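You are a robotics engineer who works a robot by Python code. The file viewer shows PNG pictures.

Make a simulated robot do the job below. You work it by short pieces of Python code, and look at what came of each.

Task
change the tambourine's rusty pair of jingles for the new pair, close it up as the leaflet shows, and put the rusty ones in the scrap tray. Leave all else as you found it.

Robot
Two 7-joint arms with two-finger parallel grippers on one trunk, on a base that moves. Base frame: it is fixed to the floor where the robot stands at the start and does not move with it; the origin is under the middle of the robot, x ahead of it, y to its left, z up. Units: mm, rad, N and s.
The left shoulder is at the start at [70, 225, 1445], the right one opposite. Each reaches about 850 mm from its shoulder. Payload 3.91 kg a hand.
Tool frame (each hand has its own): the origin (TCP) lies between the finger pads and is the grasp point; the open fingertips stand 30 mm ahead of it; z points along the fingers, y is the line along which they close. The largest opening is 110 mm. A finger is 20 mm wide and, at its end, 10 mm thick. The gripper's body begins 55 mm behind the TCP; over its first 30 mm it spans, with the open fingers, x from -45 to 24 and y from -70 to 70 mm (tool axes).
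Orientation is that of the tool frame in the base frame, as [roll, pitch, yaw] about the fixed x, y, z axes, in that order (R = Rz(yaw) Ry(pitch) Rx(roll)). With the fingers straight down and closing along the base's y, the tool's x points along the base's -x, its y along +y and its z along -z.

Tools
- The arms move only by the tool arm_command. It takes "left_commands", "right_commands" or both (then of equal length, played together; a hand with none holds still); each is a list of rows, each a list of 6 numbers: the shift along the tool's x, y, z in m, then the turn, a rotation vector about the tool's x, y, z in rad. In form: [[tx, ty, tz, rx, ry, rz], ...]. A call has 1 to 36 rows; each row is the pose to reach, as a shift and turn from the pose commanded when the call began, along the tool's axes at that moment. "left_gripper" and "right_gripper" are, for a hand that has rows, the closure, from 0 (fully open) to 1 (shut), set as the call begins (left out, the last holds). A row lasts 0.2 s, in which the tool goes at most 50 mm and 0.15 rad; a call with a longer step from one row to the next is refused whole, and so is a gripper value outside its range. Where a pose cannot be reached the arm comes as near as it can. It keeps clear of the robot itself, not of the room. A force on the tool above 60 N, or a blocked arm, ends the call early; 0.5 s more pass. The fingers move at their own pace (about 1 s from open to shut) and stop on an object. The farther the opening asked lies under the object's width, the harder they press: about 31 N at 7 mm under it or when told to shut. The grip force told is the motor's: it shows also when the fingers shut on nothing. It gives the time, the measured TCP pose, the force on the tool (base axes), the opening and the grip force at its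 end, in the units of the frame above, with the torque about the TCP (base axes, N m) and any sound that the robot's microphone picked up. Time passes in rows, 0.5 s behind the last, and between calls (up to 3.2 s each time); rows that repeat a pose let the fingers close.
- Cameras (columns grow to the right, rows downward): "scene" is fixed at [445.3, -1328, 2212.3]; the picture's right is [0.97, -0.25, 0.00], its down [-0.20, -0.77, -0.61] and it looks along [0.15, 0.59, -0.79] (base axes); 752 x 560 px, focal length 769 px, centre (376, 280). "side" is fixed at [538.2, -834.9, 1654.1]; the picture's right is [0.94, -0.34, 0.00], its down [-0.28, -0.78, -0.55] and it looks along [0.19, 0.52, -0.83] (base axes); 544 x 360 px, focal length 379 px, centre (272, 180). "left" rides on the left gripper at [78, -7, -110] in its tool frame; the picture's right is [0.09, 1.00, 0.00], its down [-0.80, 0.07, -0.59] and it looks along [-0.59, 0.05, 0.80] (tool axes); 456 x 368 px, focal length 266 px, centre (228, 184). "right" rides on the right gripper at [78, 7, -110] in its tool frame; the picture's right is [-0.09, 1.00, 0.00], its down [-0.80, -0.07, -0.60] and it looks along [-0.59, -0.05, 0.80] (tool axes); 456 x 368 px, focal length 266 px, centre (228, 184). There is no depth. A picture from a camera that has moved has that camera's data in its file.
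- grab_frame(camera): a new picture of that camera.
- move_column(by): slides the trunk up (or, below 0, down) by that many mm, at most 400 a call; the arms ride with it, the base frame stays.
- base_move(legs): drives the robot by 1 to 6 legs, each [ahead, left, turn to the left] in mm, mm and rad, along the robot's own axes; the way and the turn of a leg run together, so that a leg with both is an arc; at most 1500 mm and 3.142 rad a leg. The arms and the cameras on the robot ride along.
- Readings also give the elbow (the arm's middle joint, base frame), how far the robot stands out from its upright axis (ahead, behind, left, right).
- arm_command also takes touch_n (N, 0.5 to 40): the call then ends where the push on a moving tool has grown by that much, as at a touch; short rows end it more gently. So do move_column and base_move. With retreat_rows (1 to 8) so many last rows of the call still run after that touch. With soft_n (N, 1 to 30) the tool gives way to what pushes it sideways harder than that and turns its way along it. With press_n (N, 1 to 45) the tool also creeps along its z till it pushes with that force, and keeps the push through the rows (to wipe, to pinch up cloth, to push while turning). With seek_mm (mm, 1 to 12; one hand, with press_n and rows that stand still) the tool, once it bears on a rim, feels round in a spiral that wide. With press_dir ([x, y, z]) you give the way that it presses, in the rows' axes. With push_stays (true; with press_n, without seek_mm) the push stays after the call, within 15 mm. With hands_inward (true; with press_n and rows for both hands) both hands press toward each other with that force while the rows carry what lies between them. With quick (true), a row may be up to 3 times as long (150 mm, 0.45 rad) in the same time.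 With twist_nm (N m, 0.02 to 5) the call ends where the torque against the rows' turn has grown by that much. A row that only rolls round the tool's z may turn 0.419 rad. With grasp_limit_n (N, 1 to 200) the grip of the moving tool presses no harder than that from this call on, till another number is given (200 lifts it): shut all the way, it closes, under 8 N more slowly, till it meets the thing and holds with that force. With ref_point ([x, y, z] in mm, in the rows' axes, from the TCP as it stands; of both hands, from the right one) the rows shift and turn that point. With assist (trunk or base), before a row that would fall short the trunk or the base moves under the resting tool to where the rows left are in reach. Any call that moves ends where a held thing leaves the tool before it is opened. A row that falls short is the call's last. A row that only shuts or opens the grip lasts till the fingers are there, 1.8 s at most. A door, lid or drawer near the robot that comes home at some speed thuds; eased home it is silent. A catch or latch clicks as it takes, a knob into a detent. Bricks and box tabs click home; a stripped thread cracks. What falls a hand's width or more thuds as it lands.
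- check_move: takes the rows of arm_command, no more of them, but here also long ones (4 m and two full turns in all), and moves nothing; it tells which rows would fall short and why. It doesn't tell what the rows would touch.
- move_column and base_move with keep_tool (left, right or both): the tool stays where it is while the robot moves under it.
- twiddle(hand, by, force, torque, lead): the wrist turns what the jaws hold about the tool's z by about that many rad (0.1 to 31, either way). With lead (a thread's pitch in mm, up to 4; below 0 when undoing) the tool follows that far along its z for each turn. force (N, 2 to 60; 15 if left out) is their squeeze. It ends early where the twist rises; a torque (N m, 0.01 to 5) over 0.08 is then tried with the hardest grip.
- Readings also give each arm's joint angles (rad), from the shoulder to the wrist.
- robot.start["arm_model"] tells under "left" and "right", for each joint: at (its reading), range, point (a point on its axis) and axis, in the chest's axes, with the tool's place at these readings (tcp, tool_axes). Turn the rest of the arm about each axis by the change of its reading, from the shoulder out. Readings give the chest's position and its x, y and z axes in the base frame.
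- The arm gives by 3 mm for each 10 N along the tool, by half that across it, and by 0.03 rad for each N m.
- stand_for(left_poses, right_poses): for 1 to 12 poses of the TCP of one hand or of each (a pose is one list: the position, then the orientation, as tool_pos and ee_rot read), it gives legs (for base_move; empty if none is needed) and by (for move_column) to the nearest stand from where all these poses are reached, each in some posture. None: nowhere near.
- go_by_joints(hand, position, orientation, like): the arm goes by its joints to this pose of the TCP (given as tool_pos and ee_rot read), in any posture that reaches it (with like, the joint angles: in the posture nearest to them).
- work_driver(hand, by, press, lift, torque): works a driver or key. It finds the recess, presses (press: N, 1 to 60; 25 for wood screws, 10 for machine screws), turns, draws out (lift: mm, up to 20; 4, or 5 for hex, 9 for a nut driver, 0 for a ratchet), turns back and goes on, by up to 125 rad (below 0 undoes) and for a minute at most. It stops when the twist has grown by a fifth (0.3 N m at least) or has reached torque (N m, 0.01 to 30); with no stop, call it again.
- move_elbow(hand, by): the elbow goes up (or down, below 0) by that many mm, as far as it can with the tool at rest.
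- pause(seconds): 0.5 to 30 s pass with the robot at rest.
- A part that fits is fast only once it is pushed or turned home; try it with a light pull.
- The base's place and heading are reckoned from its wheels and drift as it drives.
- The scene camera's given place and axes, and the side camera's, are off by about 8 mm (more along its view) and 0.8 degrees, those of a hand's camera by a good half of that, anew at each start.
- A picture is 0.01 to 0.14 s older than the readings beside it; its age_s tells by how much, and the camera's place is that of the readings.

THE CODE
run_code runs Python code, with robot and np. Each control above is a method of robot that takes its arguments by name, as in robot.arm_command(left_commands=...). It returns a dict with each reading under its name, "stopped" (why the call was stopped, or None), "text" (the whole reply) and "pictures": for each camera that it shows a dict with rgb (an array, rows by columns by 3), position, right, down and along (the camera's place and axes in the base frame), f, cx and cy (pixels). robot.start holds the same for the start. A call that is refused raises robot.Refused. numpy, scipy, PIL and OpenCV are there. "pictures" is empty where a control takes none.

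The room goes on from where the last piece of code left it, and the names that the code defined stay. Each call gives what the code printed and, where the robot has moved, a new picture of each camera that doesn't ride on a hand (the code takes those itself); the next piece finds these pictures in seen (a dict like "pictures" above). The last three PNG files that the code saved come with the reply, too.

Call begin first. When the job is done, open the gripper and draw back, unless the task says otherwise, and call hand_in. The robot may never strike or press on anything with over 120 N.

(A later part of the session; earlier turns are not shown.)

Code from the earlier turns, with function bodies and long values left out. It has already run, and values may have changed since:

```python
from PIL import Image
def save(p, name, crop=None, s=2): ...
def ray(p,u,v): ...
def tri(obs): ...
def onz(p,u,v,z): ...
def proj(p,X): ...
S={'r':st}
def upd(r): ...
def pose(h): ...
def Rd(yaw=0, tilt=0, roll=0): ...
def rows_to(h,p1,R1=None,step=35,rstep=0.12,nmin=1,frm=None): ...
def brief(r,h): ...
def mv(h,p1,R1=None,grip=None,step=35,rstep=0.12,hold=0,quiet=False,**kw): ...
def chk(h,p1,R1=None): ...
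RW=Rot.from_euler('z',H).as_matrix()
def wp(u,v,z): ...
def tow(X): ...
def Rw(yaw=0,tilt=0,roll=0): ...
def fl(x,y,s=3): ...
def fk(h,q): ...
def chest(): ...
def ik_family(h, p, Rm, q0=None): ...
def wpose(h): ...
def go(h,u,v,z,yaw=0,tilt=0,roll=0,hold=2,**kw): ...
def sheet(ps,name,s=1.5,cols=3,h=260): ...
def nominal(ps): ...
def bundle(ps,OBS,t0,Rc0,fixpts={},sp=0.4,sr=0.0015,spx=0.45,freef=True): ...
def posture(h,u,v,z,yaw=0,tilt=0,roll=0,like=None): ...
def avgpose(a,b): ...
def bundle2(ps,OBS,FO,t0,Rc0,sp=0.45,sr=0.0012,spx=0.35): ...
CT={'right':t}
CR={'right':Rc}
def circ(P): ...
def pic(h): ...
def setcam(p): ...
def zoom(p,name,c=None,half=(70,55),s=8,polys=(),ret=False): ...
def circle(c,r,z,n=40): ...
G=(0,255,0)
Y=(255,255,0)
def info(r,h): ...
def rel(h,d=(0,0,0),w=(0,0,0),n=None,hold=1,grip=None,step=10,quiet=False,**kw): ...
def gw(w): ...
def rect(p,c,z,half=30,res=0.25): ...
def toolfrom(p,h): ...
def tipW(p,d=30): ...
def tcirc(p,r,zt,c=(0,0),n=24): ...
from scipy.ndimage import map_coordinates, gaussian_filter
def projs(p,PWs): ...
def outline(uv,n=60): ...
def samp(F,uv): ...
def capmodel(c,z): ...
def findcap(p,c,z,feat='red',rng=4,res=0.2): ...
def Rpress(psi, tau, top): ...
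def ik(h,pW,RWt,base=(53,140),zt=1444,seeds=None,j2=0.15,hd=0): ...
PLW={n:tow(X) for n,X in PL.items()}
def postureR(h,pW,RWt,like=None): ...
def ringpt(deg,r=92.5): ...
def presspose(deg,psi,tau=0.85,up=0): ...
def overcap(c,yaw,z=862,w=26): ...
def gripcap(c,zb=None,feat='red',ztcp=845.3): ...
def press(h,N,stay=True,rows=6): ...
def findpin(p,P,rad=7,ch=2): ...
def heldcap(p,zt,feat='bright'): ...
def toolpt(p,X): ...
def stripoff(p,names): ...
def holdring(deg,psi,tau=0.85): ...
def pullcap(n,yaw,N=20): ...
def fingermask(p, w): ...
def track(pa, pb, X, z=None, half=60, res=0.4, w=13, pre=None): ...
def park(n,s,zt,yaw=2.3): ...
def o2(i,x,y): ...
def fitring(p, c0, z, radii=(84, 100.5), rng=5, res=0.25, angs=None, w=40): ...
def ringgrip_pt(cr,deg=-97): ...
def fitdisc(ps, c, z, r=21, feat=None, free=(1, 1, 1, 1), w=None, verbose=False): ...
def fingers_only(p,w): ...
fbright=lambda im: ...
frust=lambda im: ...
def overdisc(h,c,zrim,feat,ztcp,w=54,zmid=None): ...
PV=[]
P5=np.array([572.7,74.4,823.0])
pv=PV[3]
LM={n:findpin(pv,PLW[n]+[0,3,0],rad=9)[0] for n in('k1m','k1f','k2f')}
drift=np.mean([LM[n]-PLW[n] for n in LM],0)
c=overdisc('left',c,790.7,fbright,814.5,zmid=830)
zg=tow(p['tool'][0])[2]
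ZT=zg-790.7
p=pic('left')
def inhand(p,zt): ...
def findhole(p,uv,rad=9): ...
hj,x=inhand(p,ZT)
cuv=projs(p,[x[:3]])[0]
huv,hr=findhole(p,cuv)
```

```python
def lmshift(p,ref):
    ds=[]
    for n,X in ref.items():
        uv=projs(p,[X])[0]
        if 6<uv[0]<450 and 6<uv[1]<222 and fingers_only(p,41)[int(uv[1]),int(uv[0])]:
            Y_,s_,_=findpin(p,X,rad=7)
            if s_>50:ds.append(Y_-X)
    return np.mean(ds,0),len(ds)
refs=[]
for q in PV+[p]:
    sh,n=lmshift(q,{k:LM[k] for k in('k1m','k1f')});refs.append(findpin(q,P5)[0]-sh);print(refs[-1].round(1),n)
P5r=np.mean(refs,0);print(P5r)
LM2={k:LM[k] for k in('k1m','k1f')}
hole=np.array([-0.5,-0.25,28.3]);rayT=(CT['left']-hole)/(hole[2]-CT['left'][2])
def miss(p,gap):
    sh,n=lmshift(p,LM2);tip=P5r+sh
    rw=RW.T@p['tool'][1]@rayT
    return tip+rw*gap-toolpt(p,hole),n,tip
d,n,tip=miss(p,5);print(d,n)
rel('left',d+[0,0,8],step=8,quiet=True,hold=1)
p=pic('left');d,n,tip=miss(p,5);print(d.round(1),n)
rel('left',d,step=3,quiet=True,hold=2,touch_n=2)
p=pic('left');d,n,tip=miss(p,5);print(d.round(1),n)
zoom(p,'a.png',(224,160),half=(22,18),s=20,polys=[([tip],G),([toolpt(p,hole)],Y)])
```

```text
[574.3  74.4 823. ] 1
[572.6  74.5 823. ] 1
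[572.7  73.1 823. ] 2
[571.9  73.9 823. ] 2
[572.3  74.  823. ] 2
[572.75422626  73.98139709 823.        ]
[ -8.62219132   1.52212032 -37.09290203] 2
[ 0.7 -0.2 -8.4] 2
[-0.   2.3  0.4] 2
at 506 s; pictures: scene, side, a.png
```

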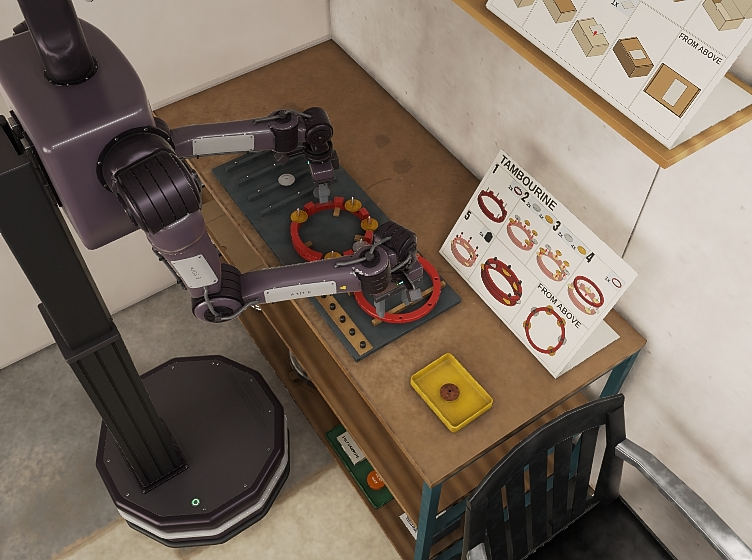

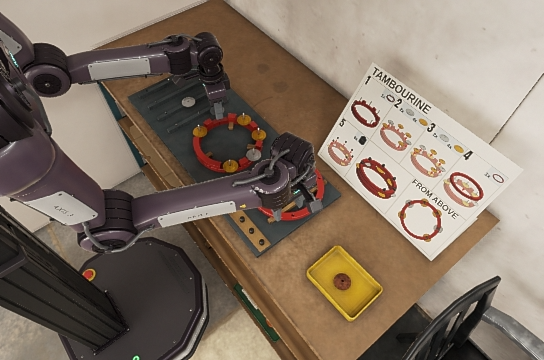

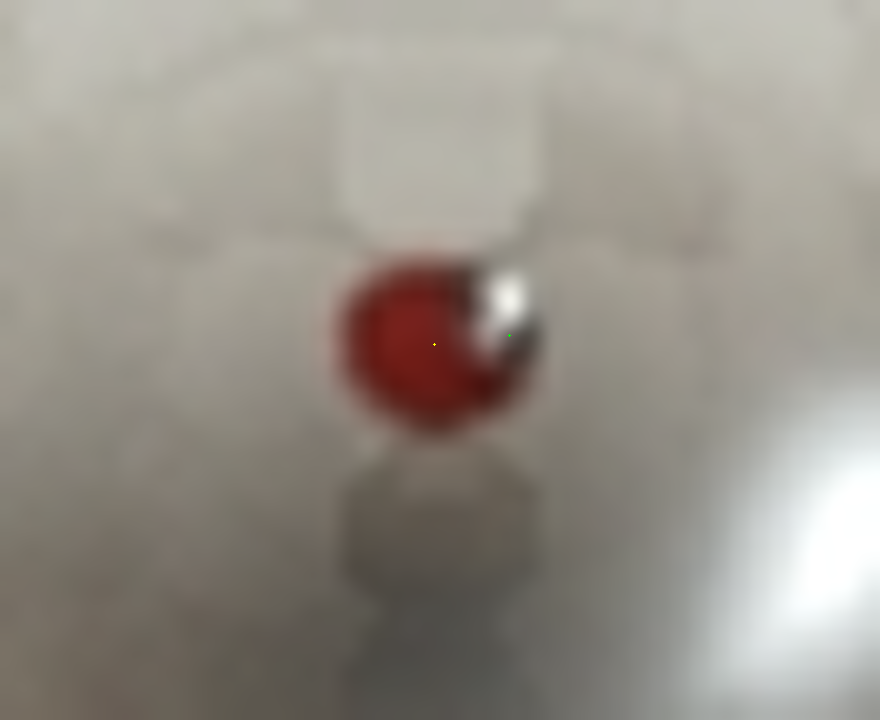

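```python
P5r=P5r+np.array([-0.4,0.2,0])
ims=[]
for gap in (4,2.5,2.5):
    d,n,tip=miss(p,gap)
    if np.abs(d).max()>0.5:
        r=rel('left',d*0.9,n=2,quiet=True,hold=2,touch_n=2);p=pic('left')
    d,n,tip=miss(p,gap);print(gap,d.round(1),n,S['r']['left_ft_force'])
    ims.append(zoom(p,'',(224,160),half=(14,14),s=16,polys=[([tip],G),([toolpt(p,hole)],Y)],ret=True))
Image.fromarray(np.hstack(ims)).save('a.png')
```

```text
4 [ 0.8 -0.1 -0.5] 2 [-0.5, -0.4, 0.9]
2.5 [-0.2 -1.5  0.2] 2 [-0.2, 1.0, 0.5]
2.5 [-0.   0.1  0.3] 2 [-0.4, 0.5, -0.3]
at 509 s; pictures: scene, side, a.png
```

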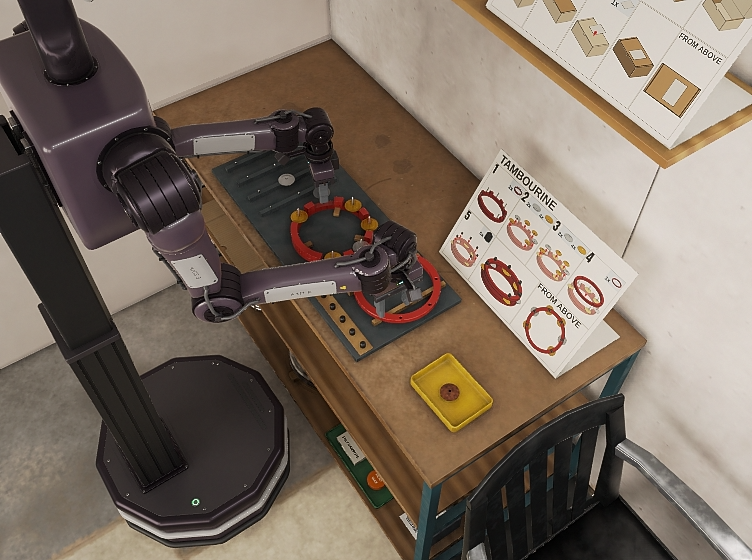

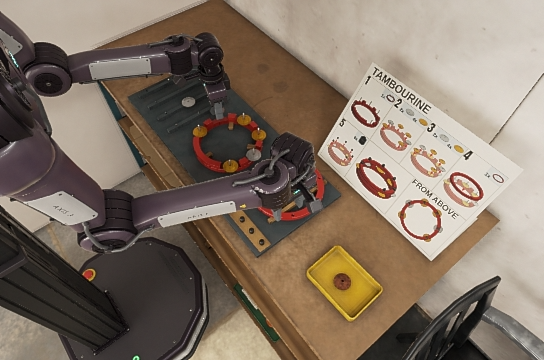

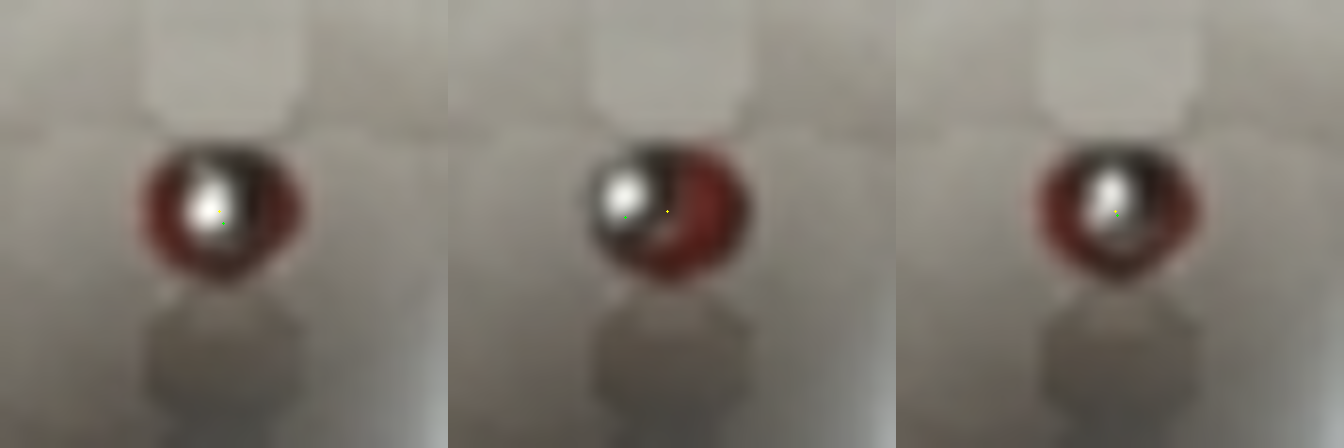

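```python
def path(h,pts,**kw):
    R0=pose(h)[1];rows=[list(np.r_[R0.T@RW@np.array(d,float)/1000,0,0,0]) for d in pts]
    r=upd(robot.arm_command(**{h+'_commands':rows},**kw));info(r,h);return r
d0,n,tip=miss(p,0);print(d0)
r=path('left',[d0*k/3 for k in(1,2,3)]+[d0+[0,0,-k] for k in range(1,7)],touch_n=2)
p=pic('left');print(miss(p,0))
zoom(p,'a.png',(224,160),half=(50,40),s=9)
```

```text
[ 1.48369629 -0.3464414  -2.18673877]
l [570.7  75.7 849.2] [ 0.002 -0.001 -0.324] Fw [1.9 0.2 0. ] M [-0.01 -0.01  0.  ] w 40.6 g 18.4 ['stops so far: 1', "stopped in row 7 (left hand): the force on the tool changed by as much as was asked; the commanded pose now lies on the row's line, as far along as the tool got"]
(array([ 0.14231046, -0.23605351,  2.14731871]), 2, array([571.15197695,  75.09911268, 823.        ]))
at 511 s; pictures: scene, side, a.png
```

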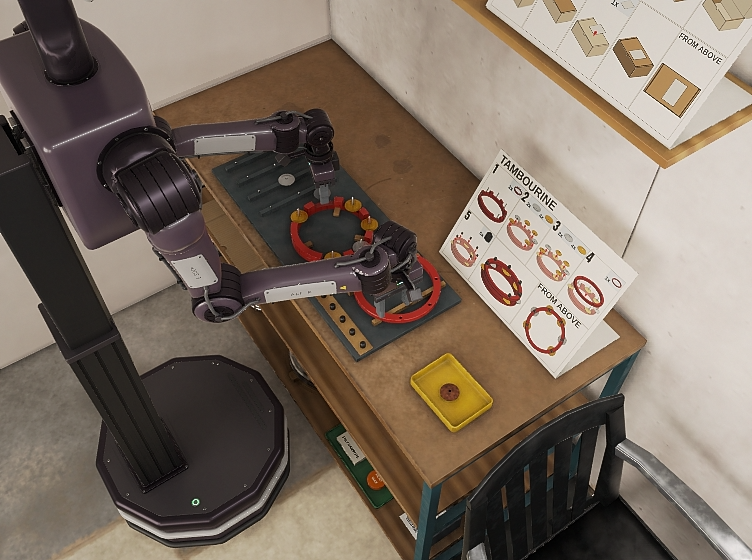

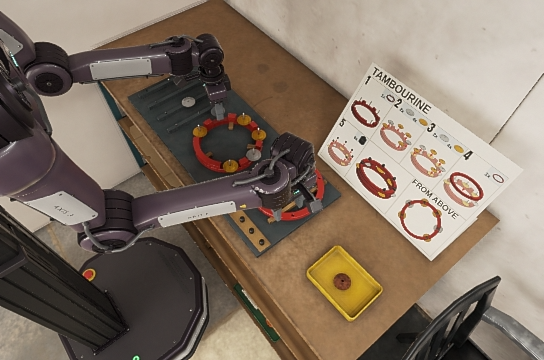

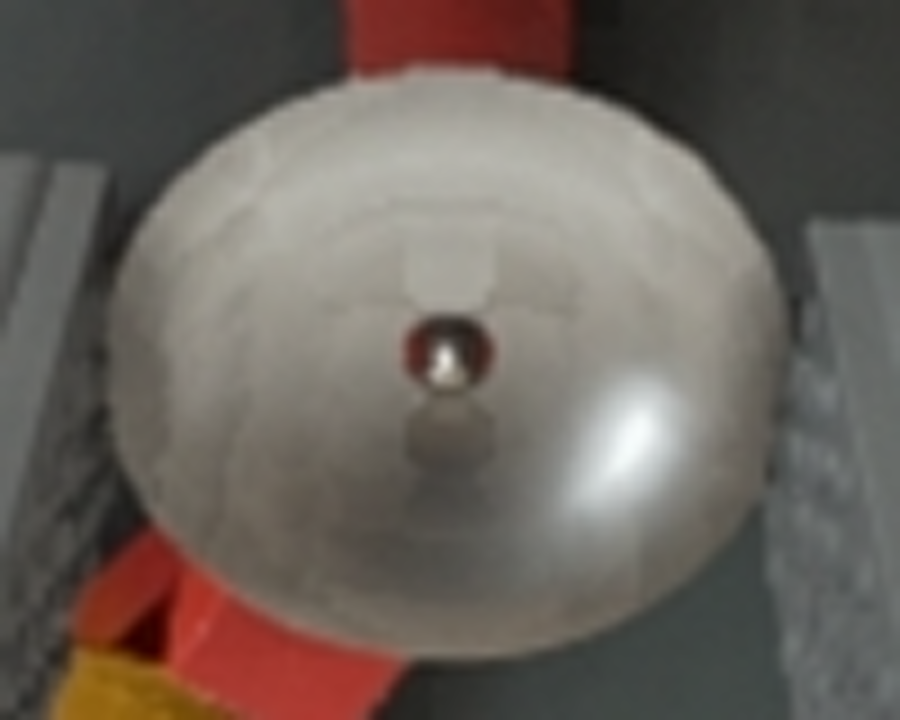

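```python
r=path('left',[[0.5,0,-0.3],[0.9,-0.1,-1]]+[[0.9,-0.1,-k] for k in range(2,8)],touch_n=3)
p=pic('left');print(miss(p,0))
zoom(p,'a.png',(224,160),half=(50,40),s=7)
```

```text
l [572.9  73.1 841.7] [ 0.002  0.001 -0.324] Fw [-0.4  0.4  0.3] M [0.01 0.02 0.02] w 40.6 g 18.9 ['stops so far: 1']
(array([-1.14459891,  1.35336138,  9.30695905]), 2, array([572.95651606,  74.45956517, 823.        ]))
at 513 s; pictures: scene, side, a.png
```

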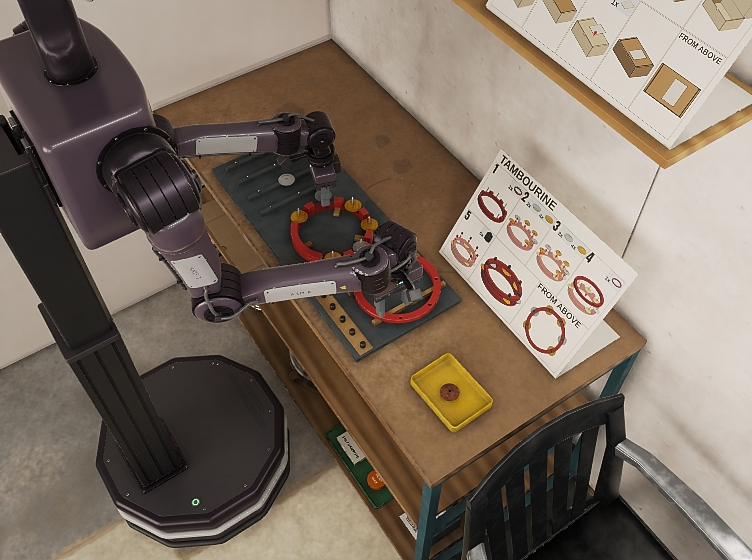

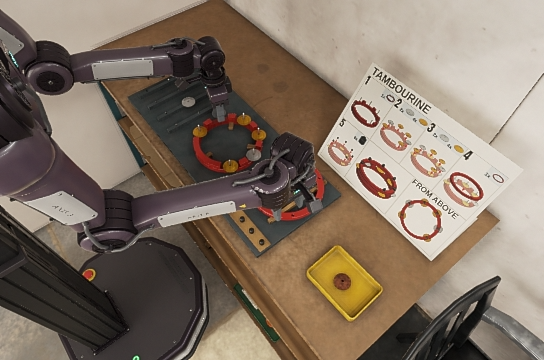

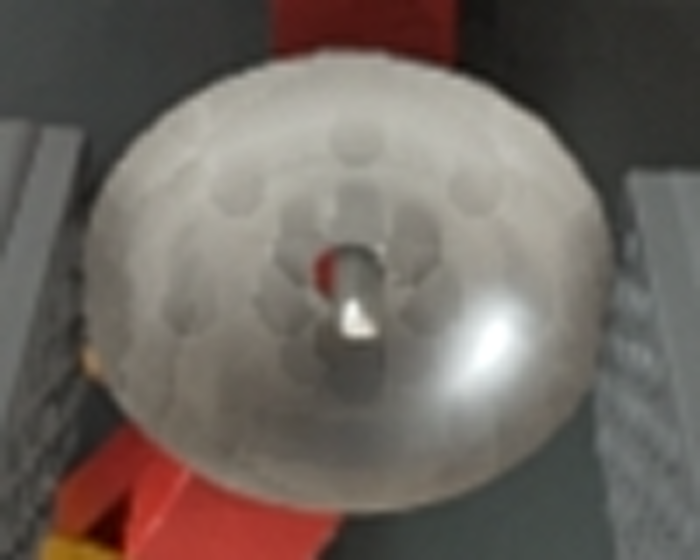

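```python
def slide_down(ztarget,first=(0,0)):
    lat=np.array(first,float)
    for it in range(6):
        z=wpose('left')[0][2];dz=ztarget-z
        if dz>-0.6:break
        n=int(np.ceil(-dz/1.3))
        r=path('left',[[*(lat*min(1,k/2)),dz*k/n] for k in range(1,n+1)],touch_n=3.5)
        if not r['stopped']:break
        F=RW.T@np.array(r['left_ft_force']);lat=np.clip(F[:2]*0.4,-1,1)
        if wpose('left')[0][2]<ztarget+2.2:break
slide_down(818.0,(-0.5,0.7))
p=pic('left')
r=rel('left',grip=gw(54),hold=2)
r=rel('left',(0,0,55),step=8,quiet=True)
p2=pic('left');print(fitdisc([p2],P5r,794,21.15,lambda im:np.clip(im[...,2],0,110),free=(1,1,1,0),w=54))
Image.fromarray(np.hstack([zoom(p,'',(224,155),half=(55,50),s=6,ret=True),zoom(p2,'',(224,115),half=(55,50),s=6,ret=True)])).save('a.png')
```

```text
l [571.3  74.  817.3] [ 0.002  0.001 -0.324] Fw [-0.6 -0.1  0.6] M [ 0.03  0.03 -0.03] w 40.6 g 18.7 ['stops so far: 1']
l [571.5  73.8 817.4] [ 0.002  0.003 -0.324] Fw [ 0.1 -0.1  0.3] M [-0.01  0.01 -0.01] w 54.7 g 0.1 ['stops so far: 1']
(array([573.64822968,  73.76563065, 792.38034267,  21.15      ]), 72, np.float64(0.10820962133232878))
at 520 s; pictures: scene, side, a.png
```

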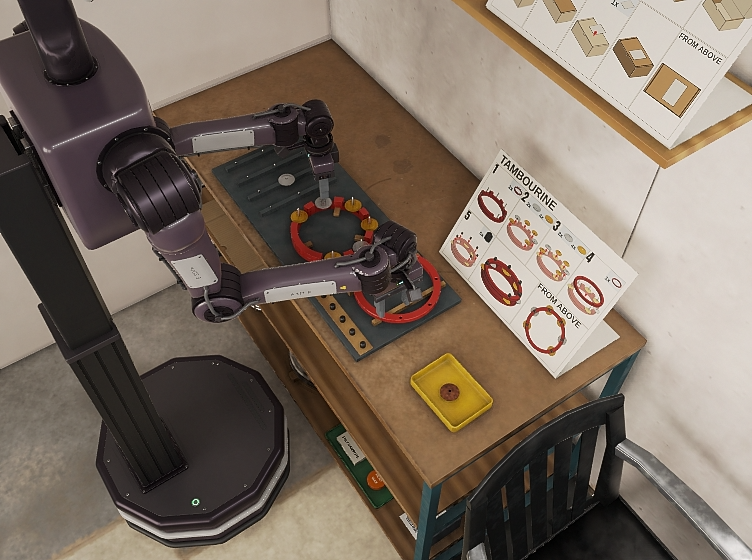

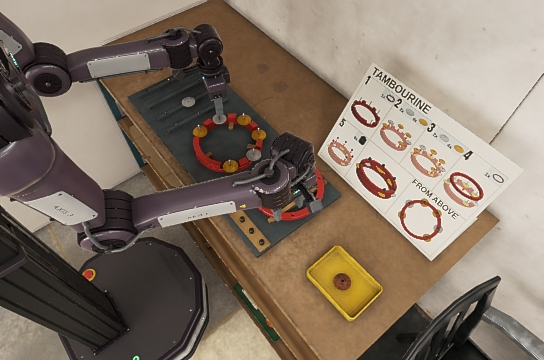

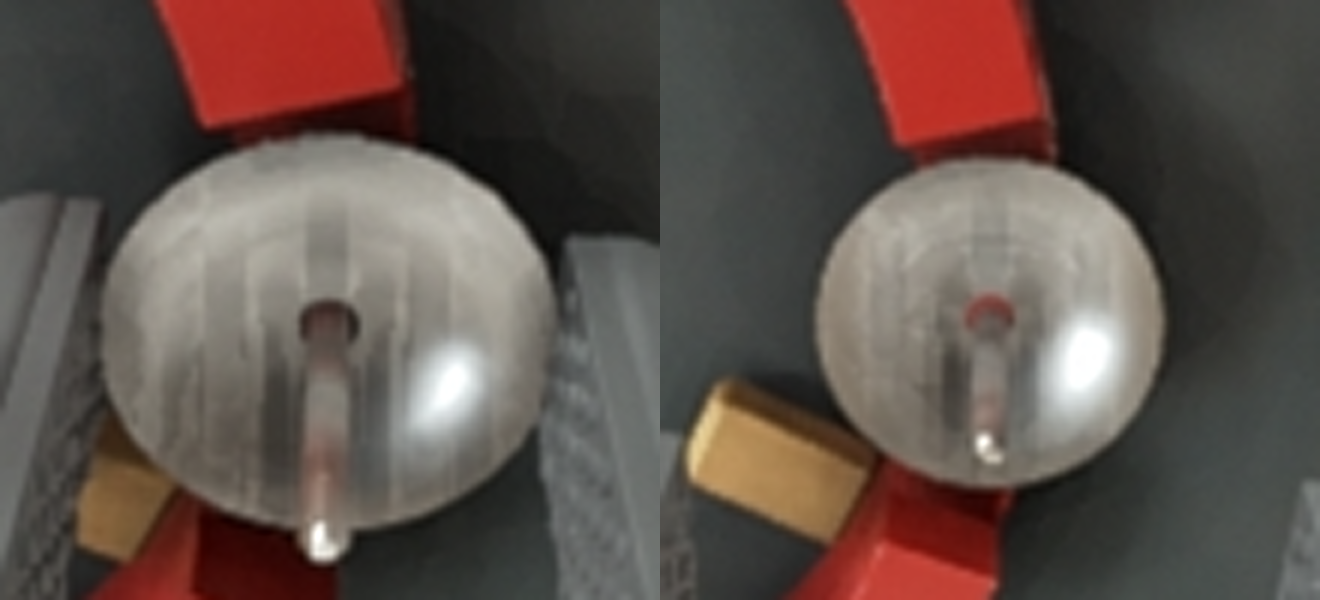

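```python
c=np.array([542.2,196.8])+drift[:2]+[-1,1]
go('left',c[0],c[1],875,yaw=-0.15,hold=0)
go('left',c[0],c[1],846,yaw=-0.15,step=12)
c=overdisc('left',c,786.8,fbright,811.8,zmid=826)
r=rel('left',grip=1.0,hold=4,grasp_limit_n=22)
p=pic('left');ZT=tow(p['tool'][0])[2]-786.8;print(ZT)
i1=zoom(p,'',(224,155),half=(55,50),s=6,ret=True)
r=rel('left',(0,0,14),n=10,hold=0,touch_n=3)
r=rel('left',(0,0,64),step=12,hold=0,quiet=True)
go('left',P5[0]+4,P5[1],893,yaw=-0.33,step=20,hold=2)
p=pic('left');hj,x=inhand(p,ZT)
print('expected if 4 lower',projs(p,[x[:3]-[0,0,4]]),'if 4 higher',projs(p,[x[:3]+[0,0,4]]))
i2=zoom(p,'',(224,155),half=(55,50),s=6,polys=[(circle(x,21.15,x[2],60),G),([x[:3]+[0,0,4]],Y)],ret=True)
Image.fromarray(np.hstack([i1,i2])).save('a.png')
sh,n=lmshift(p,LM2);print(findpin(p,P5r+sh,rad=4)[0]-sh,P5r)
```

```text
left [538.5 202.  877. ] [-0.002  0.001 -0.155] F [0.2, -0.3, -0.6] w 54.7 q [ 0.13 -0.   -0.01  1.46 -0.03 -1.59 -0.12] 
left [540.7 201.5 842.8] [ 0.002  0.003 -0.145] F [0.3, -0.2, 0.0] w 54.7 q [ 0.15 -0.   -0.02  1.35 -0.02 -1.5  -0.11] 
disc [540.4 200.6] 68 0.22 d [ -0.8  -0.9 -16.7]
disc [540.2 200.3] 71 0.3 d [ -1.8   1.1 -15.2]
disc [539.6 200.7] 71 0.5 d [-0.4 -0.4  0.9]
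l [539.1 201.4 811.6] [ 0.003 -0.004 -0.147] Fw [ 0.2 -0.2  2.4] M [0.01 0.04 0.03] w 40.6 g 18.7 ['stops so far: 1']
25.165785569573927
l [539.4 200.2 825.5] [ 0.003 -0.004 -0.147] Fw [ 0.1 -0.6 -0.3] M [ 0.01 -0.    0.  ] w 40.6 g 18.4 ['stops so far: 1']
left [573.1  73.4 891.9] [-0.002  0.004 -0.327] F [-1.1, -0.8, 0.0] w 40.6 q [ 0.3  -0.09 -0.27  1.27 -0.01 -1.59 -0.03] 
rim in tool [ 0.4 -0.7 25.2] 27 0.18 free z [-1.3 -0.2 27.4] 0.14
expected if 4 lower [[223.13978431 156.92710692]] if 4 higher [[222.86285725 164.68180411]]
[569.64274874  73.41528317 823.        ] [572.35422626  74.18139709 823.        ]
at 534 s; pictures: scene, side, a.png
```

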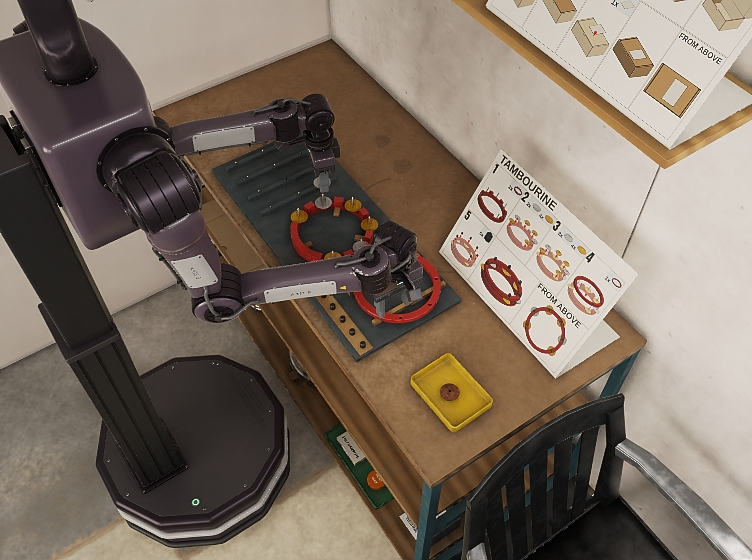

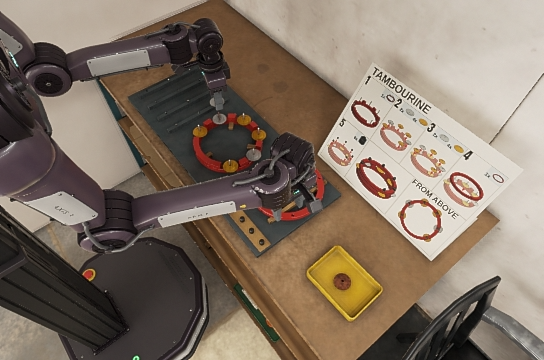

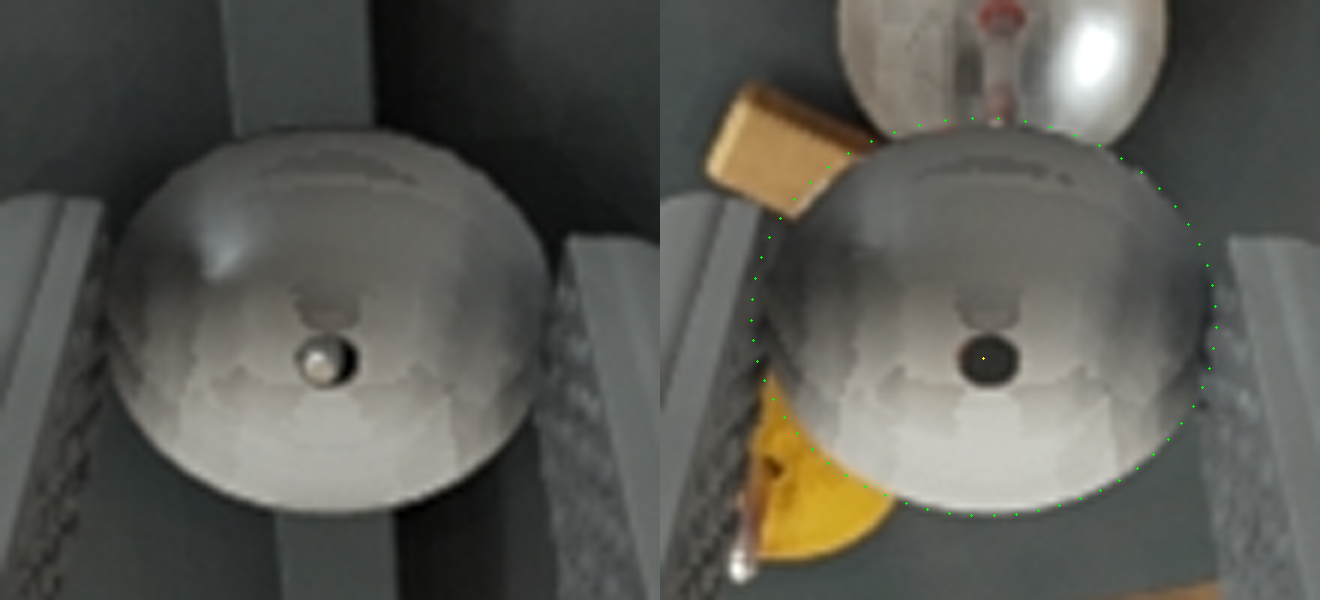

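```python
def toolray(h,uv,zt,f=265.9):
    d=CR[h]@np.array([(uv[0]-228)/f,(uv[1]-184)/f,1]);return CT[h]+d*(zt-CT[h][2])/d[2]
hole=toolray('left',(223.8,165.0),21.3);print(hole);rayT=(CT['left']-hole)/(hole[2]-CT['left'][2])
d,n,tip=miss(p,5);print(d,n)
rel('left',d+[0,0,9],step=8,quiet=True,hold=1)
p=pic('left');ims=[]
for gap in (5,4,2.5,2.5):
    d,n,tip=miss(p,gap)
    if np.abs(d).max()>0.5:
        r=rel('left',d*0.9,step=2.5,quiet=True,hold=2,touch_n=2);p=pic('left')
    d,n,tip=miss(p,gap);print(gap,d.round(1),n,S['r']['left_ft_force'])
    ims.append(zoom(p,'',(224,165),half=(14,14),s=13,polys=[([tip],G),([toolpt(p,hole)],Y)],ret=True))
Image.fromarray(np.hstack(ims)).save('a.png')
```

```text
[ 0.21797954 -0.14422804 21.3       ]
[ -3.32412557   1.74474997 -41.88943777] 2
5 [ 0.3  0.5 -1.9] 2 [0.1, 0.1, 0.5]
4 [-0.1 -0.3 -0.9] 2 [-0.3, 0.1, 0.7]
2.5 [ 0.8 -0.7  0.2] 2 [0.0, 0.4, -0.8]
2.5 [-0.3  0.1 -0.2] 2 [0.1, 0.2, -0.3]
at 539 s; pictures: scene, side, a.png
```

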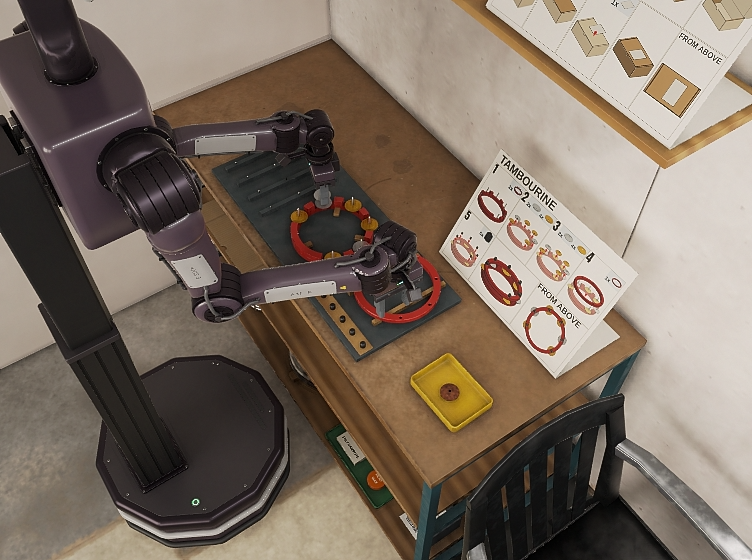

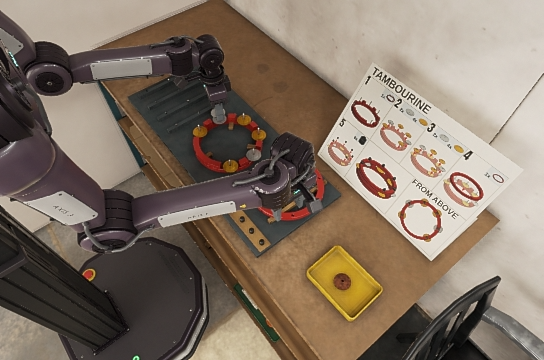

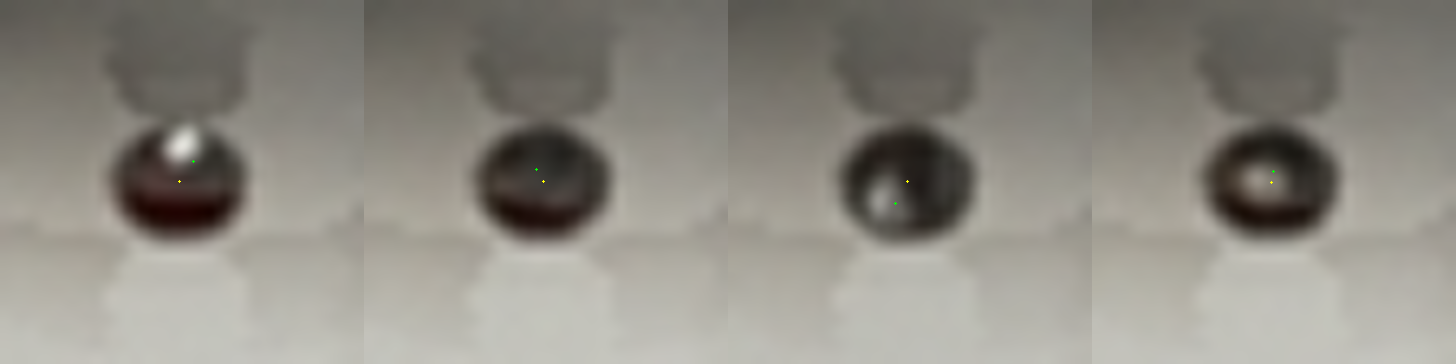

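```python
d0,n,tip=miss(p,0);d0=d0+[0.3,-0.1,0];print(d0)
r=path('left',[d0*k/3 for k in(1,2,3)]+[d0+[0,0,-k] for k in range(1,8)],touch_n=2.5)
p=pic('left');print(miss(p,0))
zoom(p,'a.png',(224,160),half=(50,40),s=7)
```

```text
[ 1.54192605 -0.39487    -2.75576911]
l [571.7  74.3 836.4] [-0.002  0.004 -0.327] Fw [ 0.8 -0.7  0.2] M [-0.05 -0.02 -0.04] w 40.6 g 18.3 ['stops so far: 1']
(array([-0.10520962,  0.30881226,  8.06063029]), 2, array([571.59137026,  74.50363866, 823.        ]))
at 541 s; pictures: scene, side, a.png
```

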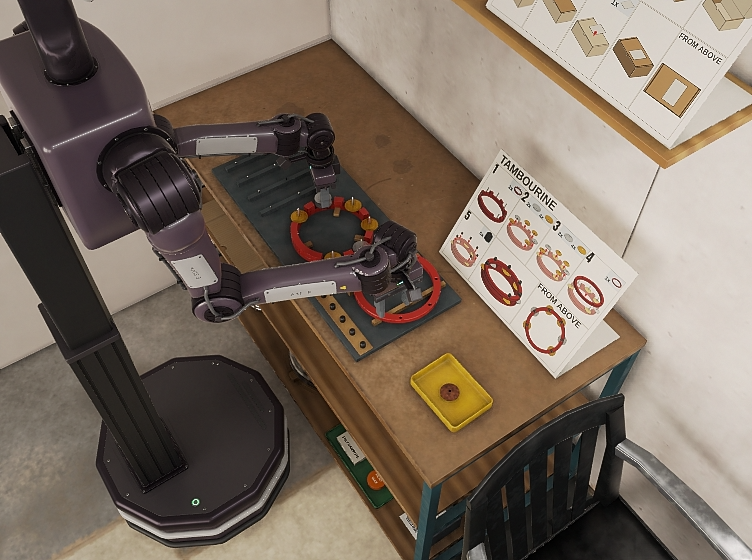

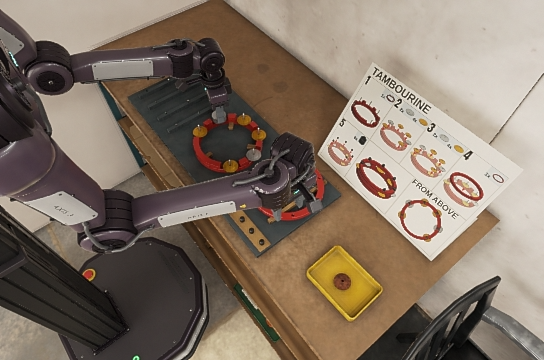

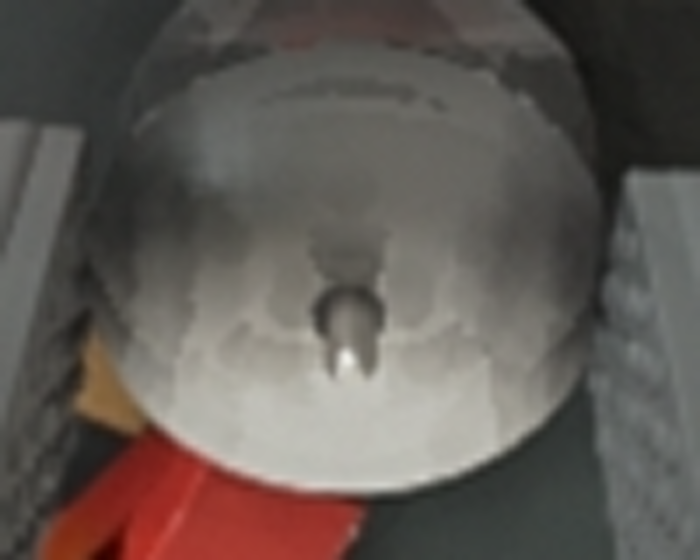

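```python
slide_down(824.5,(0.2,0))
r=rel('left',grip=gw(54),hold=3)
r=rel('left',(0,0,60),step=8,quiet=True)
p2=pic('left')
r=upd(robot.arm_command(left_commands=[[0]*6]*2,left_gripper=0.0,grasp_limit_n=200))
rel('left',(-30,110,20),step=25,quiet=True,hold=0)
Rm=Rpress(np.radians(105),0.85,0);tcp=np.array([535,150,900.])
q=ik('left',tcp,Rm,(52,-18),1374,seeds=[[0.1,0.2,-0.3,1.4,-0.7,-0.6,0.0]]);print(q)
r=postureR('left',tcp,Rm,q)
r=mv('left',wp(535,150,848),RW@Rm,step=10,hold=2,quiet=True);info(r,'left')
pl=pic('left');save(pl['rgb'][:240][::-1,::-1],'b.png',(90,30,370,170),s=5)
zoom(p2,'a.png',(224,115),half=(55,50),s=5)
```

```text
l [571.7  73.5 825.8] [-0.004  0.004 -0.327] Fw [ 0.1 -1.   0.1] M [ 0.02 -0.04  0.02] w 40.6 g 18.9 ['stops so far: 1']
l [573.8  75.5 825.1] [-0.002  0.006 -0.327] Fw [ 0.3 -0.  -0.4] M [ 0.04  0.01 -0.01] w 53.8 g 0.0 ['stops so far: 1']
[ 0.22409689  0.30973482  0.07106058  1.18733132 -1.41607507 -0.42340862
 -0.09994688]
left [535.1 150.5 900.2] [ 0.22  0.42 -0.1   1.24 -1.32 -0.27 -0.02] None
l [534.9 149.7 847.7] [ 1.000e-03 -8.490e-01 -1.309e+00] Fw [ 0.5 -1.5  0.2] M [ 0.02 -0.01  0.01] w 109.8 g 0.0 ['stops so far: 1']
at 556 s; pictures: scene, side, b.png, a.png
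```

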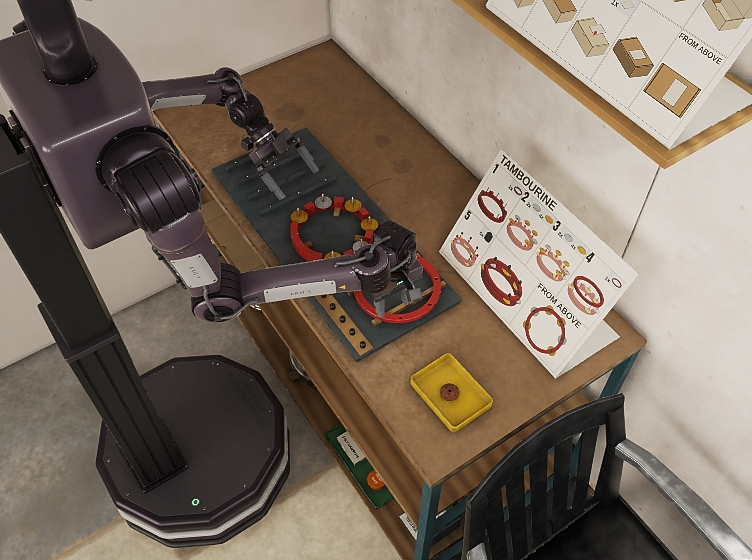

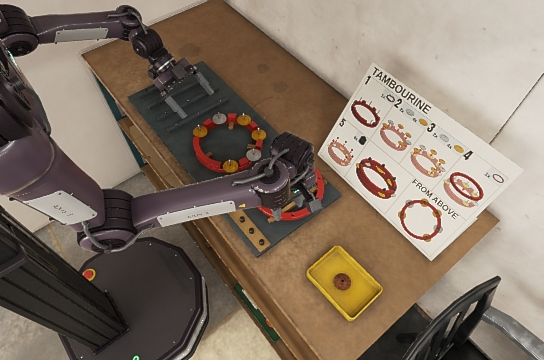

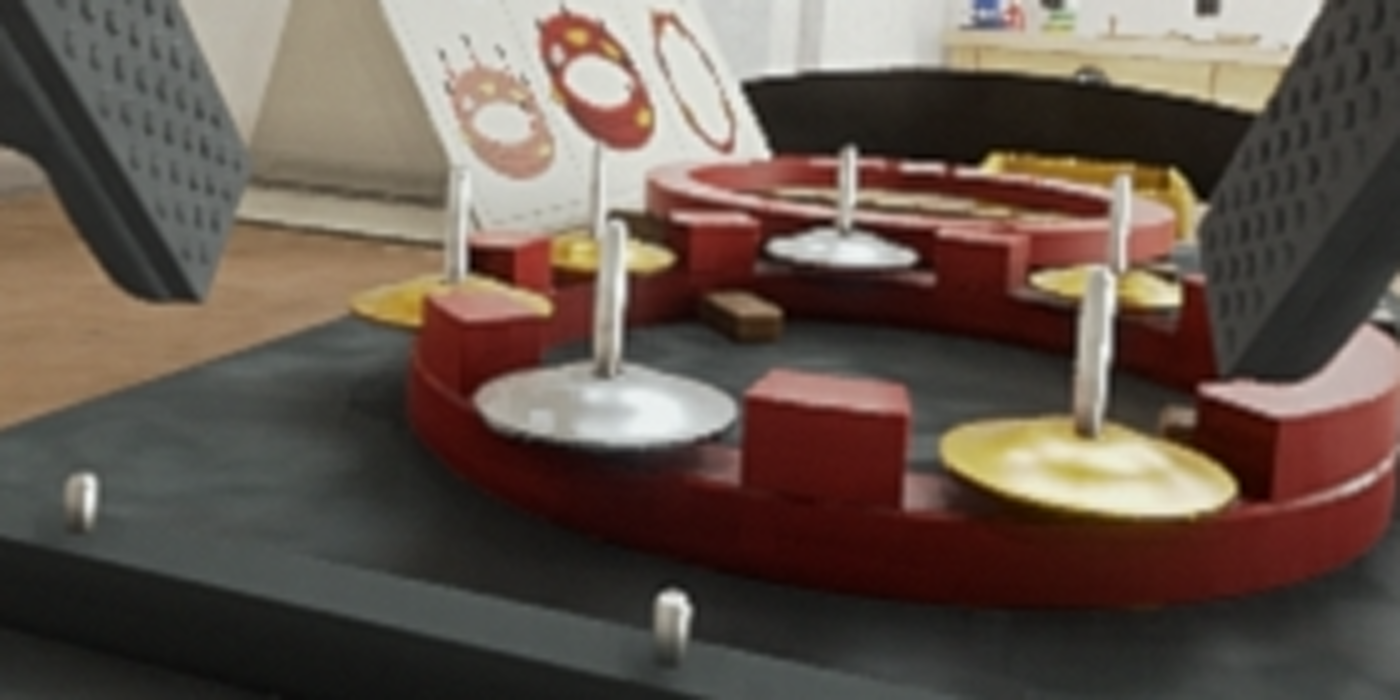

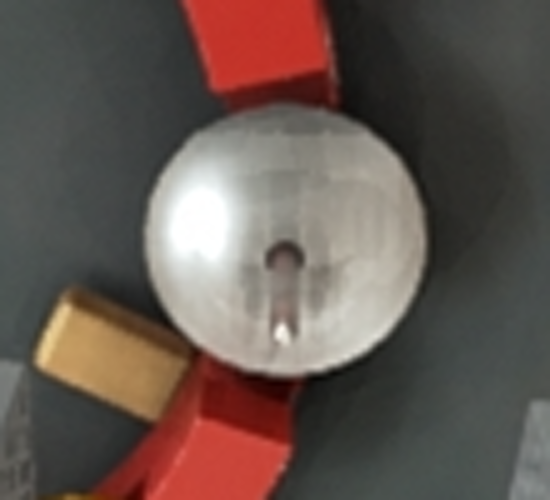

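```python
rel('left',(0,20,50),step=15,quiet=True)
r=upd(robot.arm_command(right_commands=[[0]*6]*2,right_gripper=0.0,grasp_limit_n=200))
r=upd(robot.base_move(legs=[[0,158,0]]));info(r,'right');print(r['robot x, y, heading'],tow(r['chest position']))
SV=[]
for a in [(575,-240,925,0.3),(575,-240,925,1.57),(560,-240,920,2.9),(535,-20,925,2.9),(545,-15,925,1.57),(530,-15,925,0.2)]:
    go('right',*a);SV.append(pic('right'))
sheet(SV[:4],'a.png',s=2,cols=2);sheet(SV[4:],'b.png',s=2,cols=2)
```

```text
r [ 497.2 -176.6  901.9] [0.003 0.006 1.5  ] Fw [-0.1 -0.3 -0.1] M [-0.02  0.04  0.  ] w 109.9 g 0.0 ['stops so far: 1']
[140.1, -149.3, 0.344] [  51.83673776  139.80705497 1374.8       ]
right [ 573.9 -241.5  925.5] [-0.001  0.004  0.303] F [0.3, 1.8, 0.4] w 109.9 q [ 0.33  0.1   0.35  1.33 -0.2  -1.68 -0.48] 
right [ 575.9 -240.1  924.1] [ 3.000e-03 -1.000e-03  1.567e+00] F [0.2, 0.9, 0.5] w 109.9 q [ 0.4   0.12  0.47  1.23 -0.8  -1.67 -1.25] 
right [ 559.5 -239.8  921.2] [-0.007  0.008  2.899] F [-0.4, 0.0, -0.2] w 109.9 q [ 0.43  0.14  0.55  1.17 -1.27 -1.67 -2.19] 
right [533.4 -17.9 924.2] [ 2.000e-03 -3.000e-03  2.901e+00] F [-0.1, 0.2, -0.6] w 109.9 q [ 0.24 -0.16  0.16  1.45 -1.09 -1.78 -1.93] 
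right [545.5 -16.1 924.8] [1.000e-03 3.000e-03 1.569e+00] F [1.1, 0.3, -0.1] w 109.9 q [ 0.19 -0.08 -0.02  1.51 -0.5  -1.72 -1.03] 
right [530.4 -16.1 925.1] [ 0.003 -0.002  0.251] F [-0.5, 0.5, -0.1] w 109.9 q [ 0.21  0.06 -0.41  1.53  0.85 -1.76 -0.7 ]
at 580 s; pictures: scene, side, a.png, b.png
```

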